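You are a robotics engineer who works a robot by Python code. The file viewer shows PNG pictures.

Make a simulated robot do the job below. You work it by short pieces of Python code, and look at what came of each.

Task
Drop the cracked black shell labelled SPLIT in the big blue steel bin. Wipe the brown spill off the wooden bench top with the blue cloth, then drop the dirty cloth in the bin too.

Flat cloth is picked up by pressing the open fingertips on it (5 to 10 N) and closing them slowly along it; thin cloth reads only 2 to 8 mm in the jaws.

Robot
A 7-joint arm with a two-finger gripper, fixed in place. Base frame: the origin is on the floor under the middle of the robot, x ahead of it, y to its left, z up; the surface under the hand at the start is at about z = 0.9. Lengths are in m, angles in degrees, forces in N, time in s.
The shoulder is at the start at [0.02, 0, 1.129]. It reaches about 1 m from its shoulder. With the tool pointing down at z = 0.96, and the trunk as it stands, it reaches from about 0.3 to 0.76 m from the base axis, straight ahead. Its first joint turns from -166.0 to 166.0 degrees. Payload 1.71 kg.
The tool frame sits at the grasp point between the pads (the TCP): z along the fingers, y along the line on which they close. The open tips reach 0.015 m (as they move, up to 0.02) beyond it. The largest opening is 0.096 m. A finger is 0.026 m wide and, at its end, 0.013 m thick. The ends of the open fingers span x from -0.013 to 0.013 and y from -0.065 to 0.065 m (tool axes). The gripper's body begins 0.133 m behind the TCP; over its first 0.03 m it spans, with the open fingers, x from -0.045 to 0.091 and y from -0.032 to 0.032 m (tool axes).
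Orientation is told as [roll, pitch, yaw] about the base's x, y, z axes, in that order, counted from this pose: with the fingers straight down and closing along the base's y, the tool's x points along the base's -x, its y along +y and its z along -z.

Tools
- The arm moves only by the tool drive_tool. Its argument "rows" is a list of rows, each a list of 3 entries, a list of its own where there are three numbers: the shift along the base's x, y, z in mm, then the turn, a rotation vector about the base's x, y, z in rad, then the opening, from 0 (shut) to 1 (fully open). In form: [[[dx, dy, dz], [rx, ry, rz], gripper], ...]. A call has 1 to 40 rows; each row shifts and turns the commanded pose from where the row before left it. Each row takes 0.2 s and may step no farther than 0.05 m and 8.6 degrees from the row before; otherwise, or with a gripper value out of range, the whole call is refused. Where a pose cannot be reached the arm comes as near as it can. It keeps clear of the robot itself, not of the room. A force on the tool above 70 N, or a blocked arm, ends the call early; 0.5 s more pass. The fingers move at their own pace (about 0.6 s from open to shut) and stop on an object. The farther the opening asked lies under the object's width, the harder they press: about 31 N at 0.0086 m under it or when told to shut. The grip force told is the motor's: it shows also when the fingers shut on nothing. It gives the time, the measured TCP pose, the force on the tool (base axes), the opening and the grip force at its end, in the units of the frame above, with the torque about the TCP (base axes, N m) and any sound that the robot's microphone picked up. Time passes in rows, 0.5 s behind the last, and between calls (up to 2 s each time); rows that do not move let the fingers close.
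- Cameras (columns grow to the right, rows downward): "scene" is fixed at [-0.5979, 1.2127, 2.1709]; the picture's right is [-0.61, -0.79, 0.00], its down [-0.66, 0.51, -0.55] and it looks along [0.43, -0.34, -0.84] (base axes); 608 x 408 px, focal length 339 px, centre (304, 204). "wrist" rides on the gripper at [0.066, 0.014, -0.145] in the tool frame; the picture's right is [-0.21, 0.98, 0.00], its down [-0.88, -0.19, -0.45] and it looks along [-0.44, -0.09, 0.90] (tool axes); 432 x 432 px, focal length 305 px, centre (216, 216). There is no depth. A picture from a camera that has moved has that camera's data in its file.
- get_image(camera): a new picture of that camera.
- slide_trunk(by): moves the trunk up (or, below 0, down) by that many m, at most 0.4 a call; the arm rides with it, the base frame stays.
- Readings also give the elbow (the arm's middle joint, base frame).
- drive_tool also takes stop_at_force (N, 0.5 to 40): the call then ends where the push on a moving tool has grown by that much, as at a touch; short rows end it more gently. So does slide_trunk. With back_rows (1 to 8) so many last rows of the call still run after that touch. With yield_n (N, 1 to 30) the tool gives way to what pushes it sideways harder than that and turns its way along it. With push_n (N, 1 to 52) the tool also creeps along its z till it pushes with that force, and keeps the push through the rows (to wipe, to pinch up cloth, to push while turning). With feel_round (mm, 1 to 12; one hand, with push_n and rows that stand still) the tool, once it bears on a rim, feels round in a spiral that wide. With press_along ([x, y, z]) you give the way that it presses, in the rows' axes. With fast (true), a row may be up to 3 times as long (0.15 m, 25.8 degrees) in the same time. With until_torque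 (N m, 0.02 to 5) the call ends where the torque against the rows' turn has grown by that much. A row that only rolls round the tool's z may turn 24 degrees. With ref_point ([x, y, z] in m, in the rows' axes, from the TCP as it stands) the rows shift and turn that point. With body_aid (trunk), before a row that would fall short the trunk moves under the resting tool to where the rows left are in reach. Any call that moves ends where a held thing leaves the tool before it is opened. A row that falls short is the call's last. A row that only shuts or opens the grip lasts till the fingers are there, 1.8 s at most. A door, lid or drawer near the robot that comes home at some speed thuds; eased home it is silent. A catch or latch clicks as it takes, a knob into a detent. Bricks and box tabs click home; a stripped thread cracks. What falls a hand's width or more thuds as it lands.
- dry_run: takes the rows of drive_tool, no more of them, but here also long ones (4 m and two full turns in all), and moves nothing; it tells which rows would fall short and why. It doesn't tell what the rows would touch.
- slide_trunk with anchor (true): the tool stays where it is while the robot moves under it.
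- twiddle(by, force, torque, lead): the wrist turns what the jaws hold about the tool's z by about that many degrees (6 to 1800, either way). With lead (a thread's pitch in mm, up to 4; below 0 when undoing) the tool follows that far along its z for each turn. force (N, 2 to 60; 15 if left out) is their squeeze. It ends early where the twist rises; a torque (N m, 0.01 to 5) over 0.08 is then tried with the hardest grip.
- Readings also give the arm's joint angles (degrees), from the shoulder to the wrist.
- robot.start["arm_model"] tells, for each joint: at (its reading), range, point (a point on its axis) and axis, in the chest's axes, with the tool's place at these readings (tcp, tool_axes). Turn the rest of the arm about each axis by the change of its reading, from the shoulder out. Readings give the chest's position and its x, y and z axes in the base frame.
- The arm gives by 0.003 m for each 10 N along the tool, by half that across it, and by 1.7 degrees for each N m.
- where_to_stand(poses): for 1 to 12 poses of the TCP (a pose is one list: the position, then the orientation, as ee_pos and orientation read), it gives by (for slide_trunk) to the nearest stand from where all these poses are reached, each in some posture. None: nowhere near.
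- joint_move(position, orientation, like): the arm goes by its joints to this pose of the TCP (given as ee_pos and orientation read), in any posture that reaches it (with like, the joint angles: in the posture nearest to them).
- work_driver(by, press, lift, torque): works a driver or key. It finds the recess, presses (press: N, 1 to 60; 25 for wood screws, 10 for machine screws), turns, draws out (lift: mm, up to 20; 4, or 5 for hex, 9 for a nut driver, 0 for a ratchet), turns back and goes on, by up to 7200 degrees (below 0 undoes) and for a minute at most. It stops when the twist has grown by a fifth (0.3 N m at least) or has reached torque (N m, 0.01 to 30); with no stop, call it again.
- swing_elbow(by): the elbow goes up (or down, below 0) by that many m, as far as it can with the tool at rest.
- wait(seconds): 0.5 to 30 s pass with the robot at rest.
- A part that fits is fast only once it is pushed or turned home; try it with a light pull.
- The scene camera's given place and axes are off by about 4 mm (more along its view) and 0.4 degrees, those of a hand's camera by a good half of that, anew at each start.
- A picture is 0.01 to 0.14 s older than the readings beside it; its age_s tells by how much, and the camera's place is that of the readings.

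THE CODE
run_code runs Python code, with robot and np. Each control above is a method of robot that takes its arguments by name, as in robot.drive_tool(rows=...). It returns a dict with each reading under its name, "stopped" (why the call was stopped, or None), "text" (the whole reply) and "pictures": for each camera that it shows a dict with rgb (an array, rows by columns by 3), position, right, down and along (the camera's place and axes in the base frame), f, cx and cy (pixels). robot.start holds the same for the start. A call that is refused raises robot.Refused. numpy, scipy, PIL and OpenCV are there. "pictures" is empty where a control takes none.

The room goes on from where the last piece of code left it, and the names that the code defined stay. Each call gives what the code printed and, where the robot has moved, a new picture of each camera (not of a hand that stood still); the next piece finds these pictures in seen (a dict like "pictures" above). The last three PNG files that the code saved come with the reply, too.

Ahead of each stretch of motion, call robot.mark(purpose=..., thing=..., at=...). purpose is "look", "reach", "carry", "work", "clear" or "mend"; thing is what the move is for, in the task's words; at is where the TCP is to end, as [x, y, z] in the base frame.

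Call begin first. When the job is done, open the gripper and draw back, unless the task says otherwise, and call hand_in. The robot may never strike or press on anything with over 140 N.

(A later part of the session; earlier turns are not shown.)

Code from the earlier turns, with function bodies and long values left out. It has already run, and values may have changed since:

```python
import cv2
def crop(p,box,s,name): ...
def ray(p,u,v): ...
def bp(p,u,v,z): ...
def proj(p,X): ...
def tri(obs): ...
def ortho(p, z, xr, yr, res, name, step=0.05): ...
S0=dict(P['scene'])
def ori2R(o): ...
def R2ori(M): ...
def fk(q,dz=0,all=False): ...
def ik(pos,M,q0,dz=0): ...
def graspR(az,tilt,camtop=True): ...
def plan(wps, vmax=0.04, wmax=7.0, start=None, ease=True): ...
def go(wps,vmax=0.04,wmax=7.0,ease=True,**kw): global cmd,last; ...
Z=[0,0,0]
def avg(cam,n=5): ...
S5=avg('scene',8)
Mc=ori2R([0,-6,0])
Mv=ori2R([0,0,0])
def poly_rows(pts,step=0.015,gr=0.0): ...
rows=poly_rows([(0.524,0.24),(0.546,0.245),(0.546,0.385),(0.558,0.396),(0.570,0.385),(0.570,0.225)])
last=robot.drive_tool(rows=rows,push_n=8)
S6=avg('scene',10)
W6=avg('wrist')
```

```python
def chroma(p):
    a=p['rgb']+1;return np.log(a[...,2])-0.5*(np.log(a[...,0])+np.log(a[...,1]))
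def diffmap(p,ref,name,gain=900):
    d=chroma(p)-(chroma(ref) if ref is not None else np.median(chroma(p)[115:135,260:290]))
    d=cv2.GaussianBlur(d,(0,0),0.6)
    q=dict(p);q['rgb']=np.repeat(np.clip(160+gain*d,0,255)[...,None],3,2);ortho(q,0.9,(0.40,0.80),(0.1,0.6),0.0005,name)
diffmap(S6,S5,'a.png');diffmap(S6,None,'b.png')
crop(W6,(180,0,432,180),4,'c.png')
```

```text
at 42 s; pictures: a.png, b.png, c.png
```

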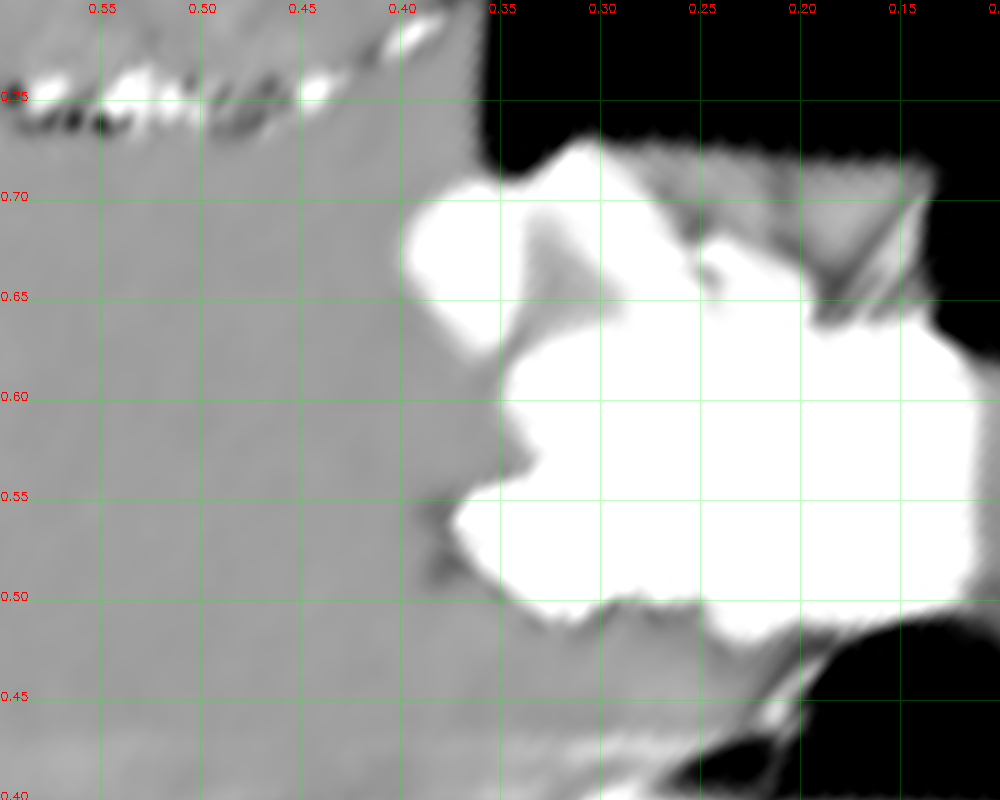

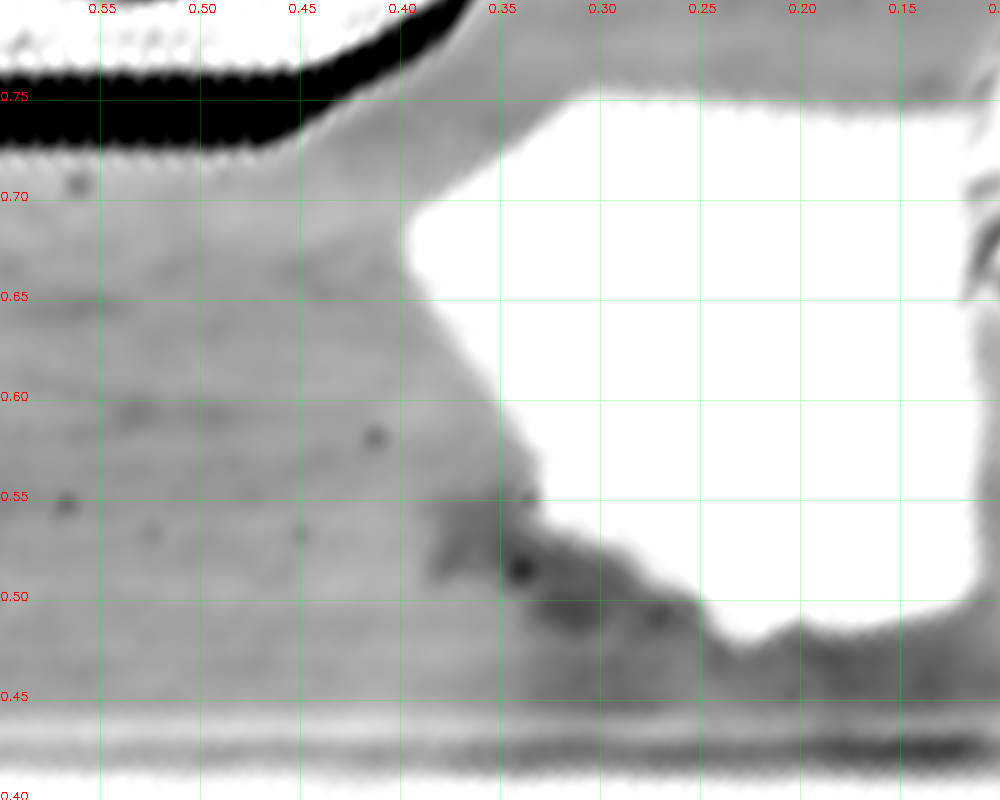

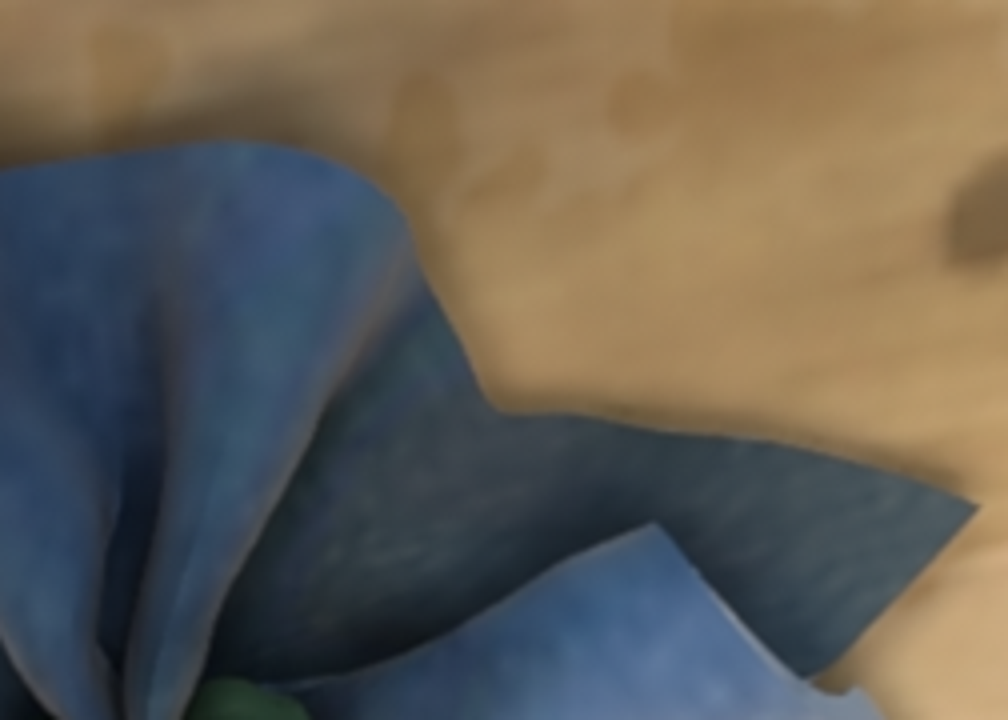

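```python
robot.mark(purpose='work',thing='brown spill',at=[0.535,0.50,0.923])
rows=poly_rows([(0.570,0.225),(0.51,0.212),(0.488,0.225),(0.488,0.42),(0.50,0.435),(0.513,0.42),(0.513,0.23)],step=0.014)
print(len(rows))
last=robot.drive_tool(rows=rows,push_n=12);print(last['text'])
S7=avg('scene',10);W7=avg('wrist')
if not last['stopped'] and last['gripper_width']>0.004:
    rows=poly_rows([(0.513,0.23),(0.524,0.22),(0.537,0.23),(0.537,0.50)],step=0.014)
    last=robot.drive_tool(rows=rows,push_n=12);print(last['text'])
S8=avg('scene',10);W8=avg('wrist')
diffmap(S7,None,'a.png');diffmap(S8,None,'b.png')
ortho(S8,0.9,(0.40,0.80),(0.1,0.6),0.0005,'c.png')
```

```text
36
clock: 49.1
ee_pos: [0.5128, 0.2327, 0.9245]
orientation: [0.6, -0.3, -0.1]
wrist_force: [1.0, 4.2, 11.6]
wrist_torque: [0.15, 0.0, -0.03]
gripper_width: 0.0075
grasp_force: 27.6
joint angles: [-27.1, 38.1, -1.7, 101.8, 1.6, 38.9, 24.7]
elbow: [0.2689, 0.1266, 1.4208]
joints allow a turn about the tool's z of: [190.0, -240.0]
trunk travel left (down, up): [-0.208, 0.177]
chest position: [0.0179, -0.0, 1.1289]
chest axes: [[0.9999, 0.0, -0.0161], [0.0, 1.0, 0.0001], [0.0161, -0.0001, 0.9999]]
clock: 53.7
ee_pos: [0.5362, 0.4975, 0.9241]
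orientation: [-0.2, -0.2, -0.1]
wrist_force: [-0.1, -4.6, 12.3]
wrist_torque: [-0.01, 0.02, -0.06]
gripper_width: 0.0075
grasp_force: 27.0
joint angles: [-46.1, 63.0, -2.7, 48.5, 1.6, 67.8, 44.5]
elbow: [0.2795, 0.2689, 1.2793]
joints allow a turn about the tool's z of: [140.0, -230.0]
trunk travel left (down, up): [-0.208, 0.177]
chest position: [0.0184, -0.001, 1.1283]
chest axes: [[0.9999, 0.0, -0.016], [0.0, 1.0, 0.0008], [0.016, -0.0008, 0.9999]]
at 54 s; pictures: scene, wrist, a.png, b.png, c.png
```

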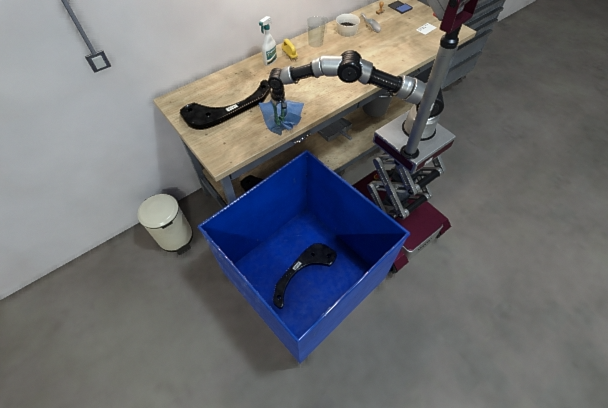

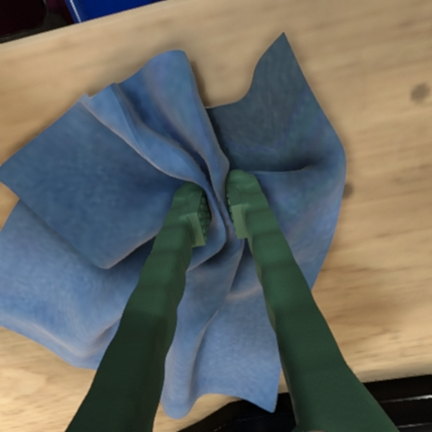

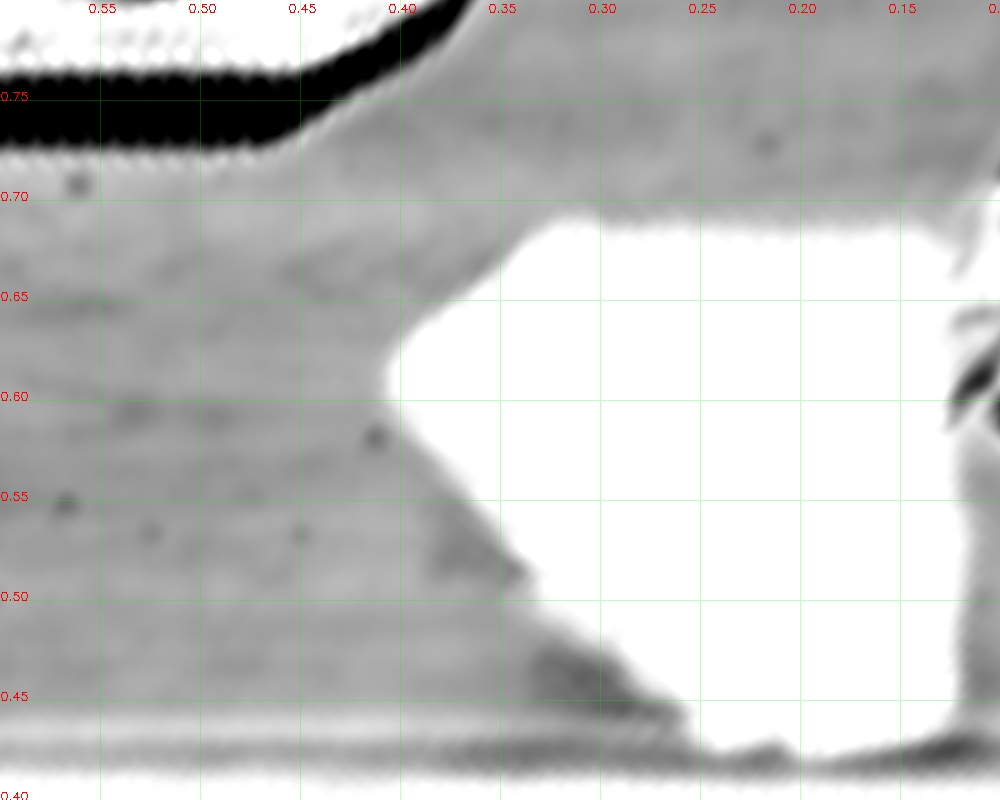

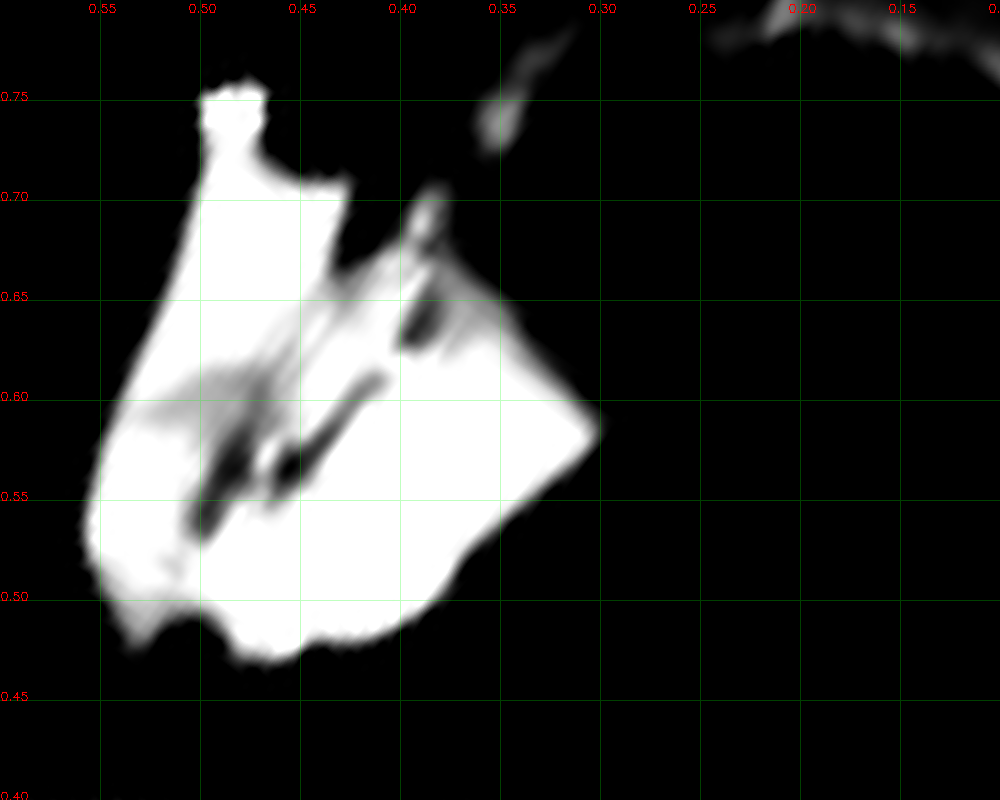

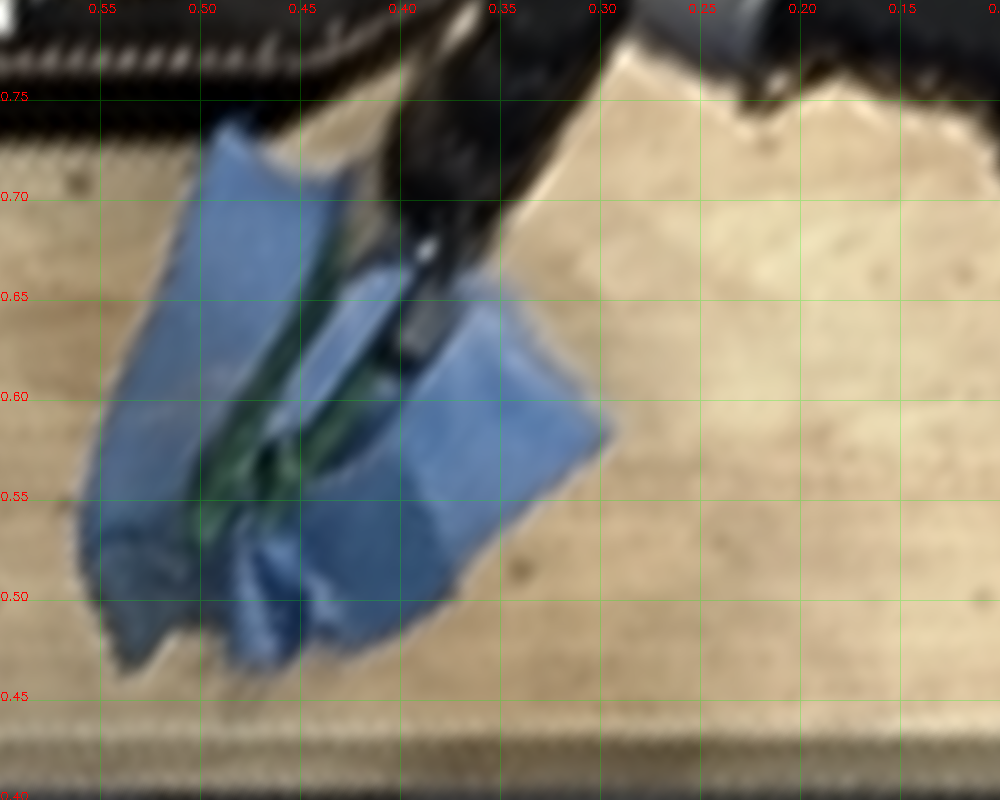

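```python
def cmap(p,name,gain=1200):
    c=chroma(p);uv=proj(p,[0.5,0.8,0.9]).astype(int)
    d=cv2.GaussianBlur(c-np.median(c[uv[1]-5:uv[1]+5,uv[0]-5:uv[0]+5]),(0,0),0.5)
    q=dict(p);q['rgb']=np.repeat(np.clip(160+gain*d,0,255)[...,None],3,2);ortho(q,0.9,(0.40,0.80),(0.1,0.6),0.0005,name)
S8=avg('scene',20)
cmap(S8,'a.png');cmap(S0,'b.png')
d=dict(S8);d['rgb']=np.clip(128+2*(S8['rgb']-S5['rgb']),0,255);crop(d,(160,50,350,180),6,'c.png')
```

```text
at 54 s; pictures: a.png, b.png, c.png
```

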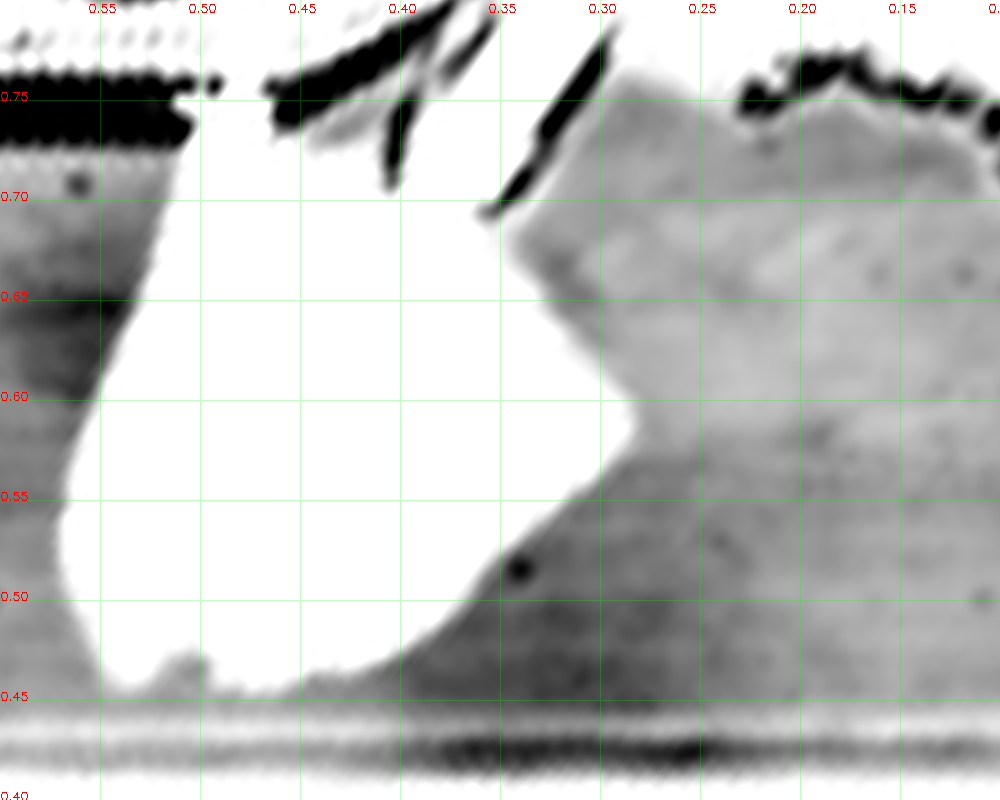

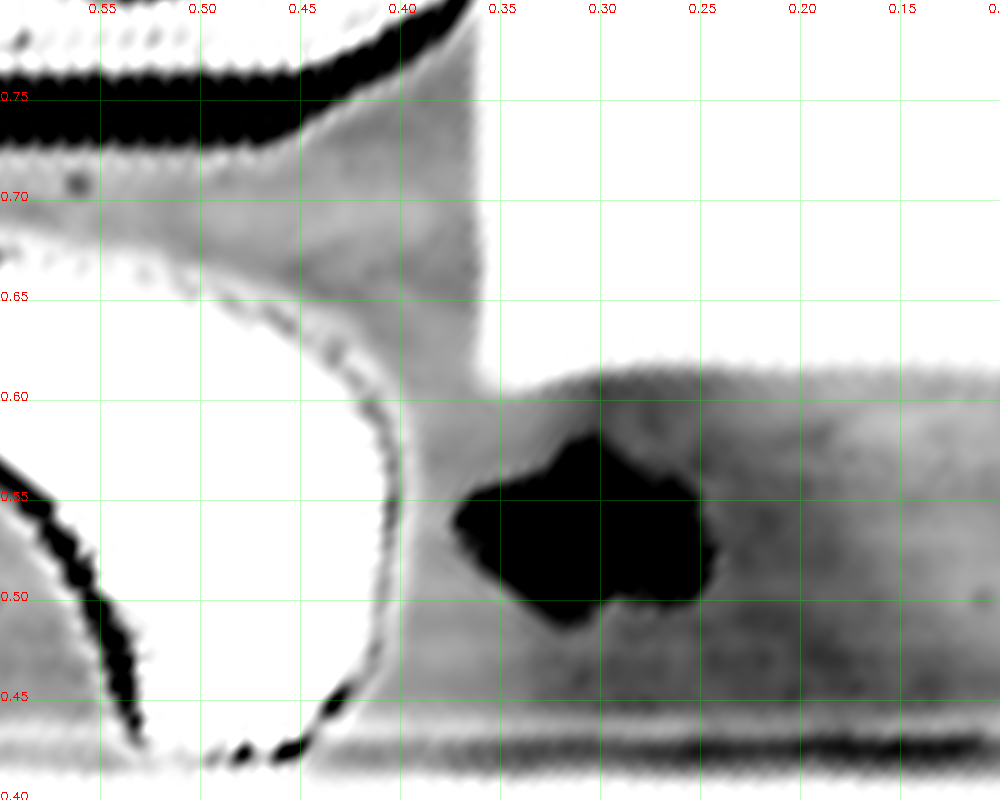

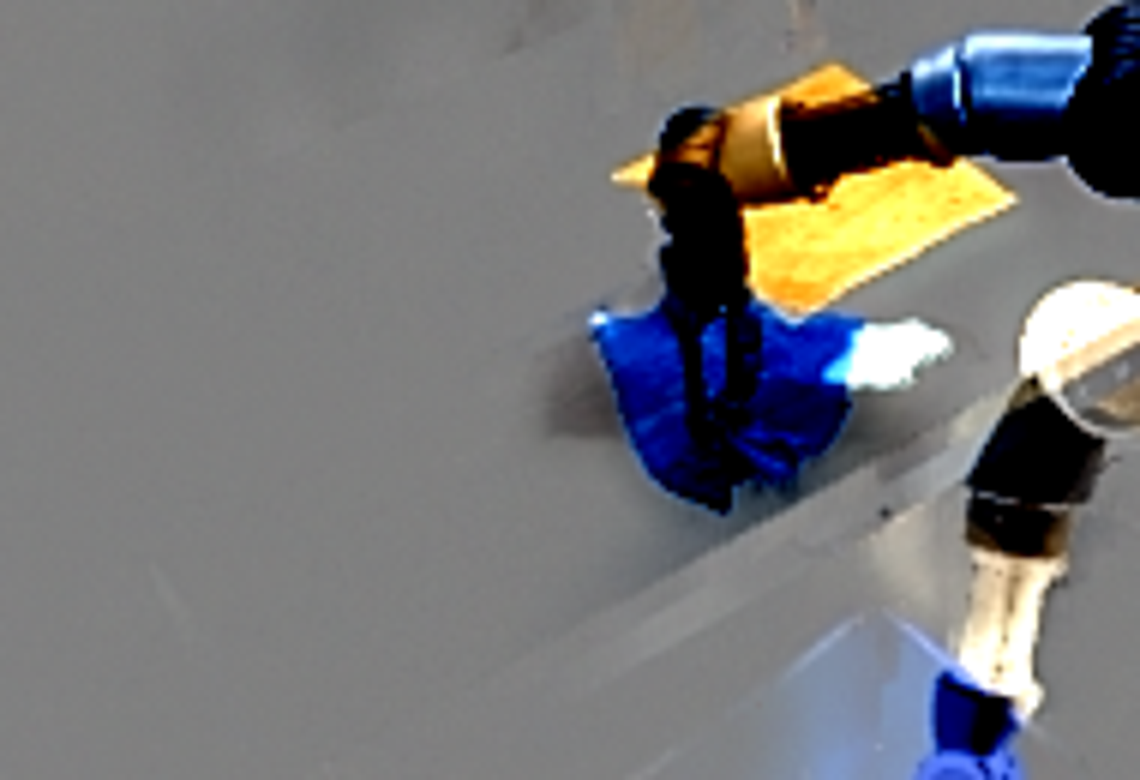

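```python
cmd={'p':np.array([0.537,0.50,0.921]),'M':Mv,'g':0}
robot.mark(purpose='carry',thing='dirty cloth',at=[0.12,0.66,0.80])
wps=[([0.525,0.50,1.0],Mv,0),([0.47,0.51,1.16],Mv,0)]
t=robot.dry_run(rows=plan(wps,vmax=0.04)[0])['text'];print(t)
if t.startswith('every'):
    go(wps,vmax=0.04)
    S9=avg('scene',12);W9=avg('wrist',8)
    ortho(W9,0.9,(0.40,0.80),(0.1,0.6),0.0005,'a.png');cmap(S9,'b.png');ortho(S9,0.9,(0.40,0.80),(0.1,0.6),0.0005,'c.png')
```

```text
every row is in reach
clock: 56.2
ee_pos: [0.4677, 0.5095, 1.1577]
orientation: [-0.1, 0.0, -0.1]
wrist_force: [0.2, 0.1, -2.0]
wrist_torque: [0.0, -0.02, -0.08]
gripper_width: 0.0075
grasp_force: 27.2
joint angles: [-51.0, 48.7, -2.5, 38.2, 1.2, 92.6, 49.5]
elbow: [0.225, 0.2553, 1.367]
joints allow a turn about the tool's z of: [130.0, -230.0]
trunk travel left (down, up): [-0.208, 0.177]
chest position: [0.0187, -0.001, 1.129]
chest axes: [[0.9999, 0.0, -0.0167], [0.0, 1.0, -0.0001], [0.0167, 0.0001, 0.9999]]
at 58 s; pictures: scene, wrist, a.png, b.png, c.png
```

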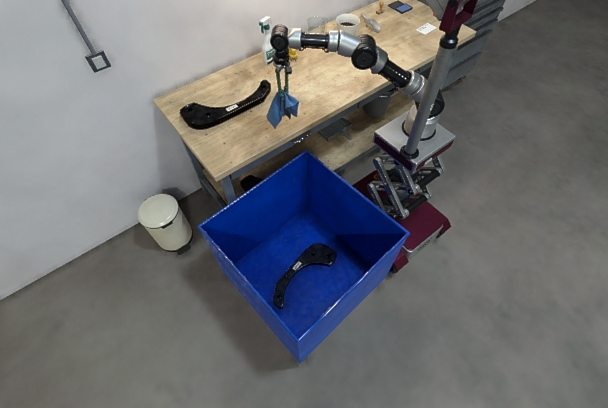

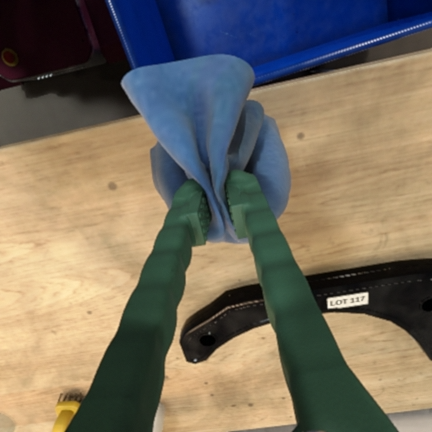

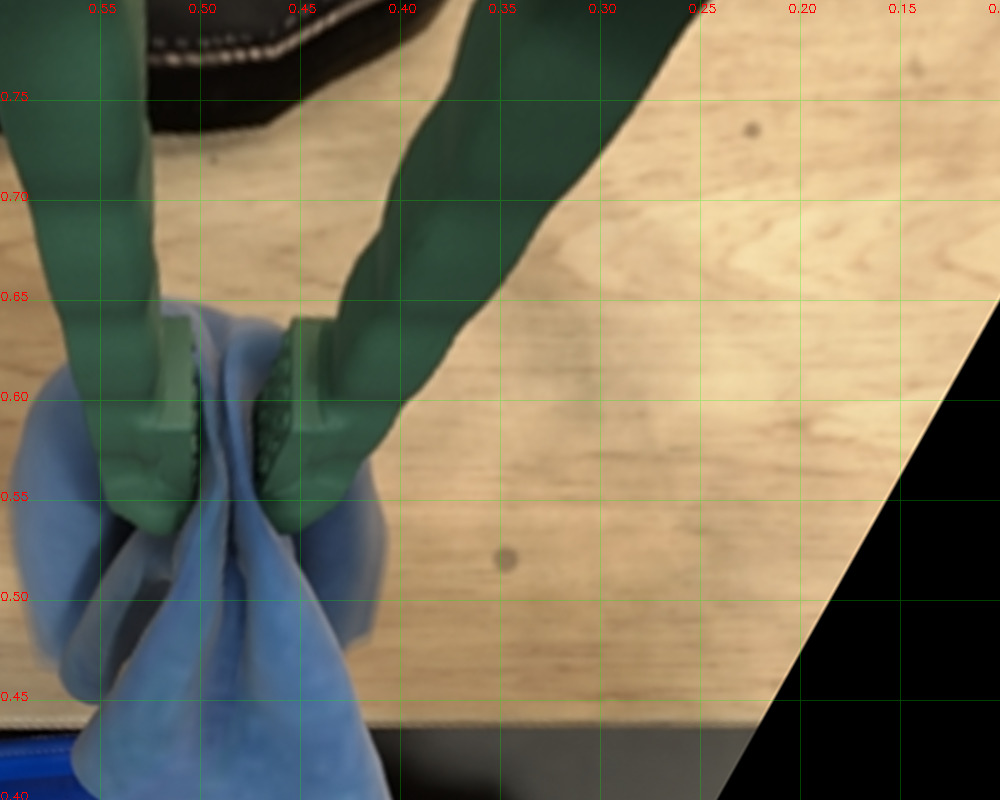

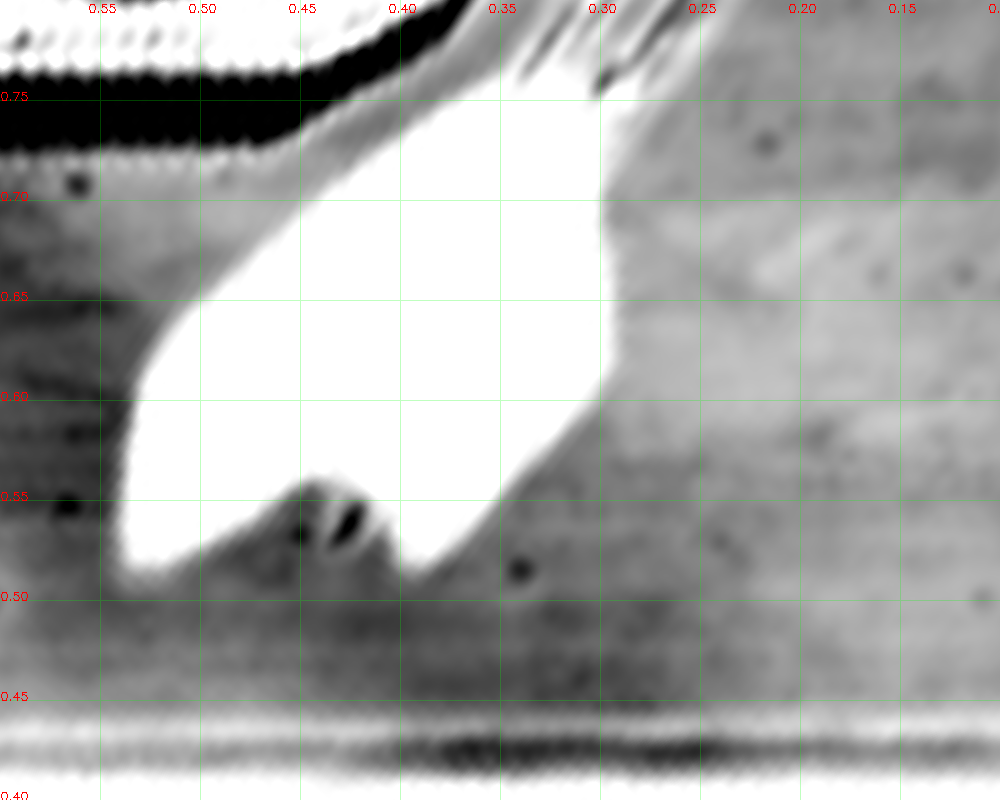

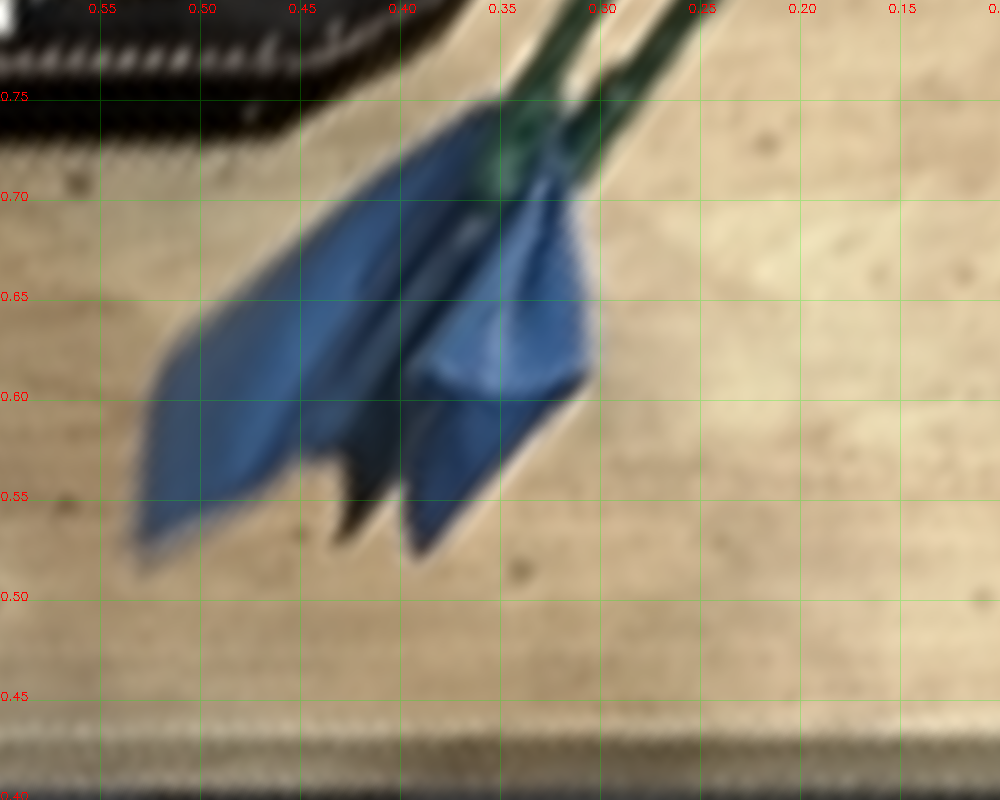

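```python
def film(p,name,gain=2500):
    a=cv2.GaussianBlur(p['rgb'].astype(np.float32),(0,0),0.7)+1;Lg=np.log(a)
    H,Wd=a.shape[:2];uu,vv=np.meshgrid(np.arange(Wd)+.5,np.arange(H)+.5)
    d=np.array(p['along'])+np.array(p['right'])*((uu-p['cx'])/p['f'])[...,None]+np.array(p['down'])*((vv-p['cy'])/p['f'])[...,None]
    X=p['position']+d*((0.9-p['position'][2])/d[...,2])[...,None]
    m=(X[...,0]>0.45)&(X[...,0]<0.72)&(X[...,1]>0.1)&(X[...,1]<0.7)&(a[...,0]>a[...,2]*1.2)&(a[...,0]>130)
    A=np.stack([np.ones((H,Wd)),Lg[...,0],Lg[...,1],Lg[...,1]**2],-1)
    w=np.linalg.lstsq(A[m],Lg[...,2][m],rcond=None)[0];r=Lg[...,2]-A@w
    q=dict(p);q['rgb']=np.repeat(np.clip(150+gain*r,0,255)[...,None],3,2);ortho(q,0.9,(0.40,0.80),(0.1,0.6),0.0005,name)
film(W9,'a.png');film(S9,'b.png');film(S6,'c.png')
```

```text
at 58 s; pictures: a.png, b.png, c.png
```

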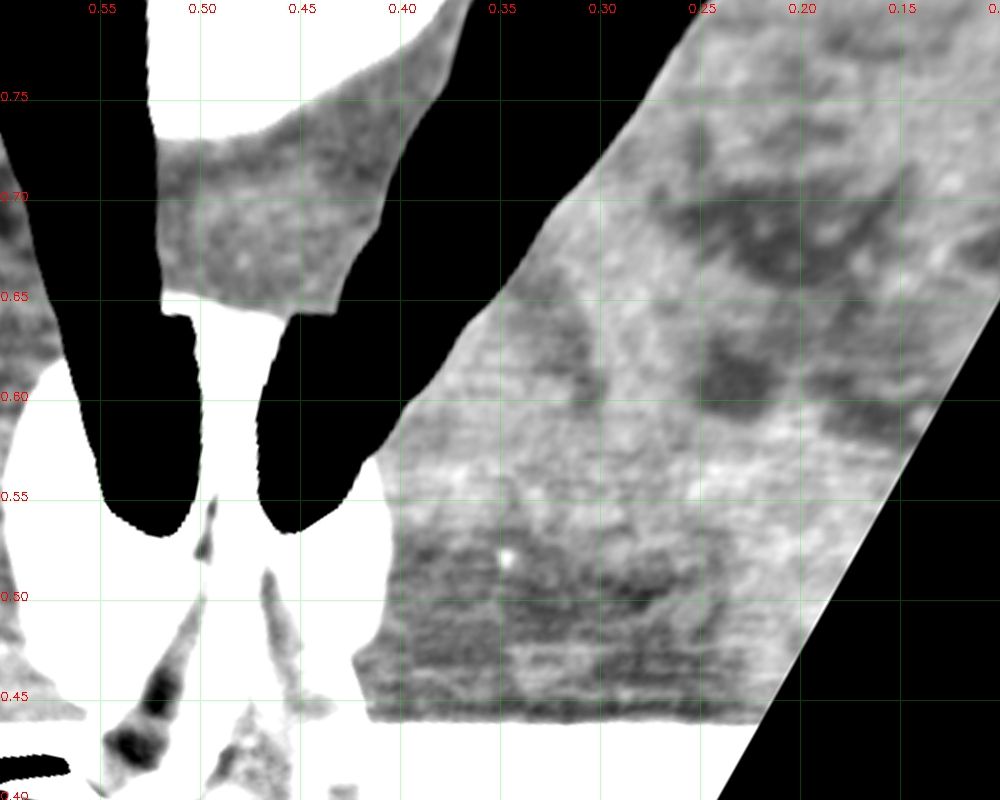

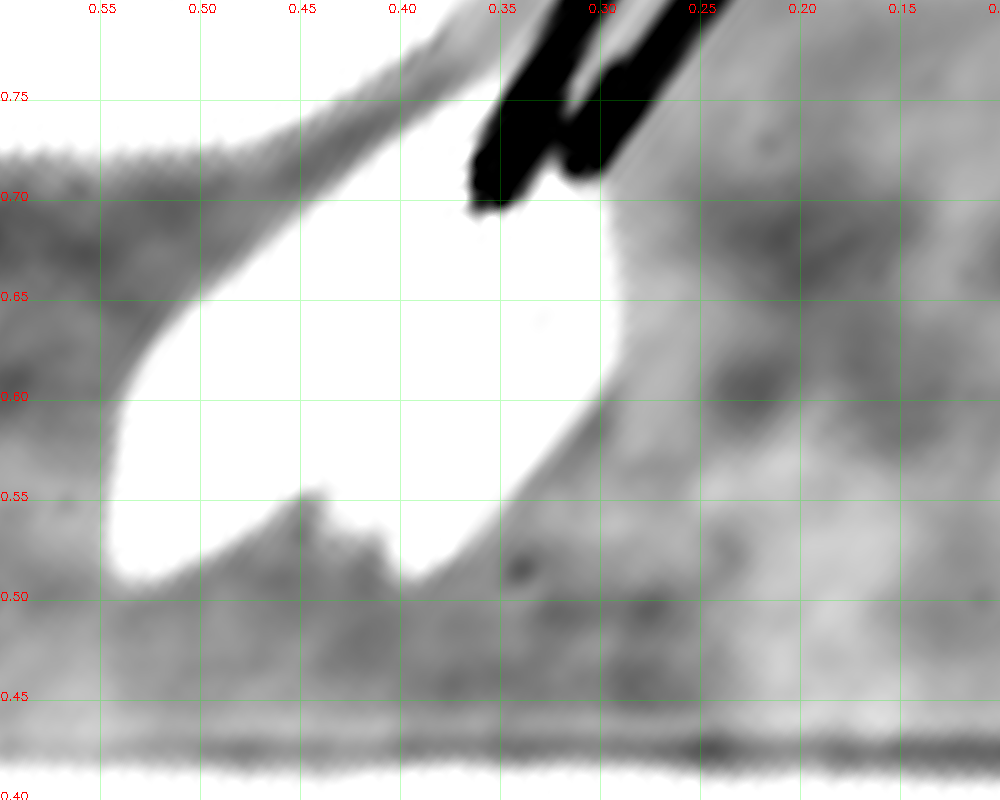

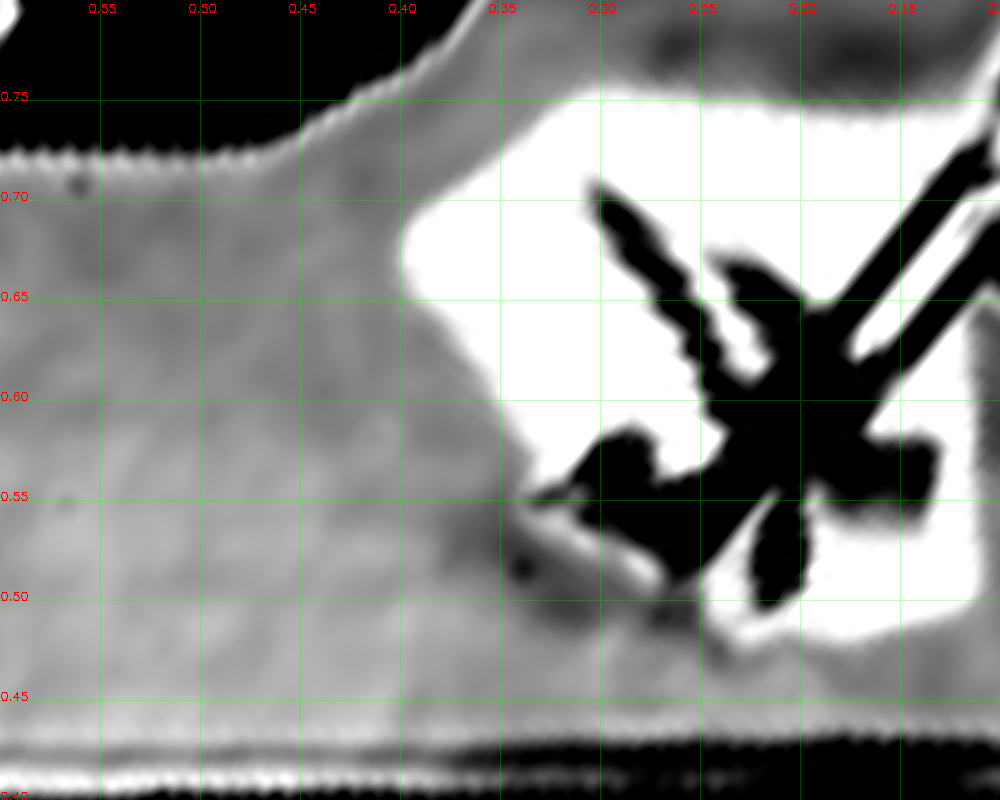

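```python
robot.mark(purpose='carry',thing='dirty cloth',at=[0.12,0.66,0.84])
wps=[([0.27,0.61,1.13],ori2R([0,0,10]),0),([0.14,0.655,0.98],ori2R([0,0,18]),0),([0.12,0.66,0.84],ori2R([0,0,20]),0)]
t=robot.dry_run(rows=plan(wps,vmax=0.04)[0])['text'];print(t)
if t.startswith('every'):
    go(wps,vmax=0.04)
    S10=avg('scene',20)
    diffmap(S10,S5,'a.png',gain=2000);cmap(S10,'b.png');ortho(S10,0.9,(0.40,0.80),(0.1,0.6),0.0005,'c.png')
```

```text
every row is in reach
clock: 62.3
ee_pos: [0.1189, 0.6587, 0.8347]
orientation: [0.1, -0.4, 19.9]
wrist_force: [-0.1, 0.7, -0.6]
wrist_torque: [0.01, 0.0, -0.16]
gripper_width: 0.0075
grasp_force: 27.4
joint angles: [-82.5, 63.2, 1.3, 65.8, -3.0, 50.7, 65.0]
elbow: [0.068, 0.3712, 1.2764]
joints allow a turn about the tool's z of: [80.0, -260.0]
trunk travel left (down, up): [-0.208, 0.177]
chest position: [0.0185, -0.001, 1.129]
chest axes: [[0.9999, 0.0, -0.0165], [0.0, 1.0, 0.0], [0.0165, 0.0, 0.9999]]
at 64 s; pictures: scene, wrist, a.png, b.png, c.png
```

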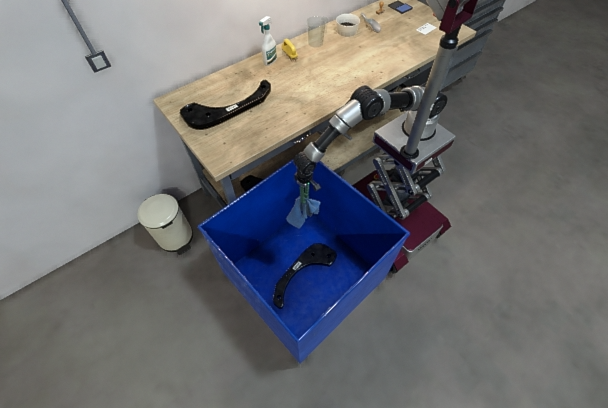

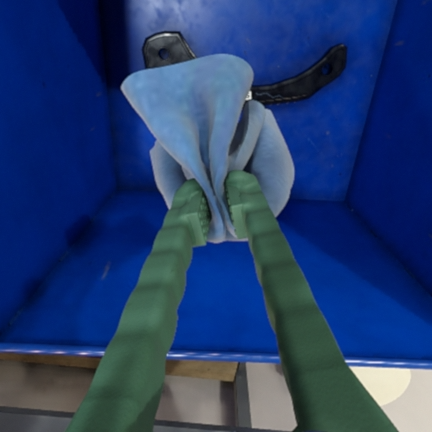

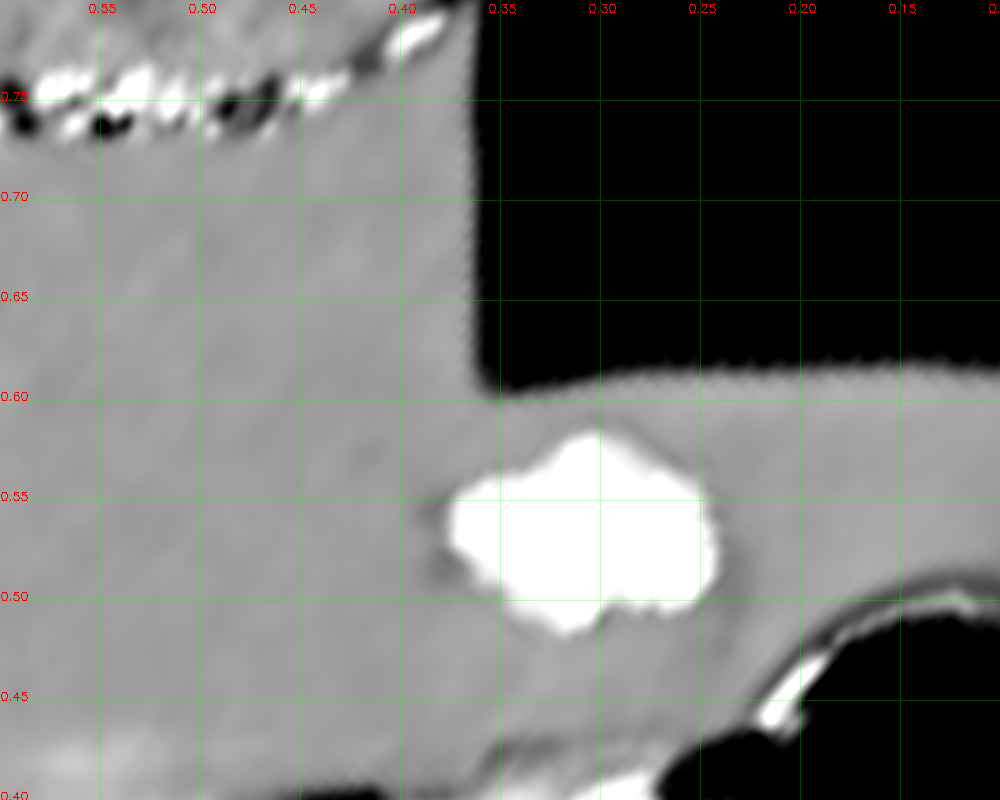

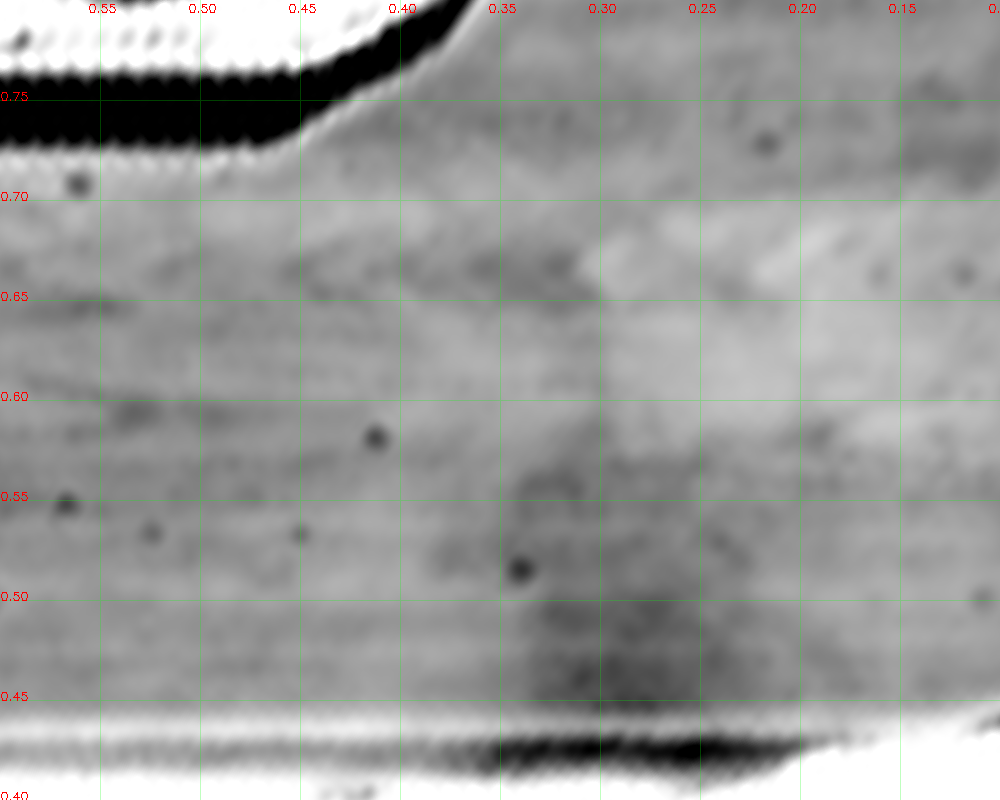

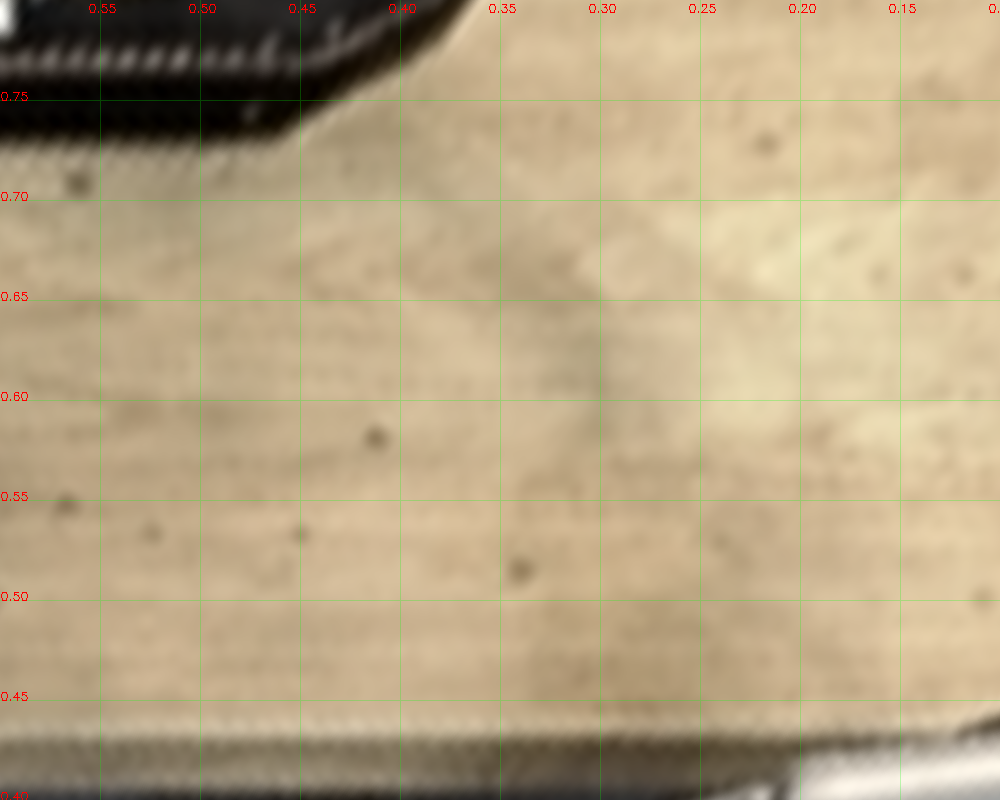

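```python
robot.mark(purpose='clear',thing='dirty cloth',at=[0.15,0.62,1.02])
last=robot.drive_tool(rows=[[Z,Z,1.0],[Z,Z,1.0]]);print(last['text']);cmd['g']=1
crop(avg('wrist',1),(0,0,432,432),1,'a.png')
go([([0.15,0.62,1.02],cmd['M'],1)],vmax=0.045)
S11=avg('scene',8);crop(S11,(140,0,500,380),3,'b.png')
d=dict(S11);d['rgb']=np.clip(128+2*(S11['rgb']-S5['rgb']),0,255);crop(d,(120,0,500,380),3,'c.png')
```

```text
clock: 65.4
ee_pos: [0.1184, 0.659, 0.8352]
orientation: [0.2, -0.2, 19.7]
wrist_force: [-0.4, -0.4, 0.9]
mean force: [0.01, -0.03, -0.1]
wrist_torque: [0.03, 0.0, -0.02]
gripper_width: 0.0954
grasp_force: 0.1
joint angles: [-82.4, 63.2, 1.4, 65.7, -2.9, 50.8, 65.1]
elbow: [0.068, 0.3712, 1.2764]
joints allow a turn about the tool's z of: [80.0, -260.0]
trunk travel left (down, up): [-0.208, 0.177]
chest position: [0.0185, -0.001, 1.129]
chest axes: [[0.9999, 0.0, -0.0165], [0.0, 1.0, -0.0001], [0.0165, 0.0001, 0.9999]]
clock: 68.1
ee_pos: [0.1478, 0.6199, 1.0167]
orientation: [0.2, -0.2, 19.7]
wrist_force: [0.1, 1.2, -0.2]
wrist_torque: [-0.03, 0.03, -0.02]
gripper_width: 0.0954
grasp_force: 0.0
joint angles: [-79.1, 44.2, 2.1, 72.0, -2.8, 63.4, 62.0]
elbow: [0.0769, 0.3034, 1.3898]
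joints allow a turn about the tool's z of: [100.0, -260.0]
trunk travel left (down, up): [-0.208, 0.177]
chest position: [0.0185, -0.0009, 1.129]
chest axes: [[0.9999, 0.0, -0.0164], [0.0, 1.0, -0.0001], [0.0164, 0.0001, 0.9999]]
at 68 s; pictures: scene, wrist, a.png, b.png, c.png
```

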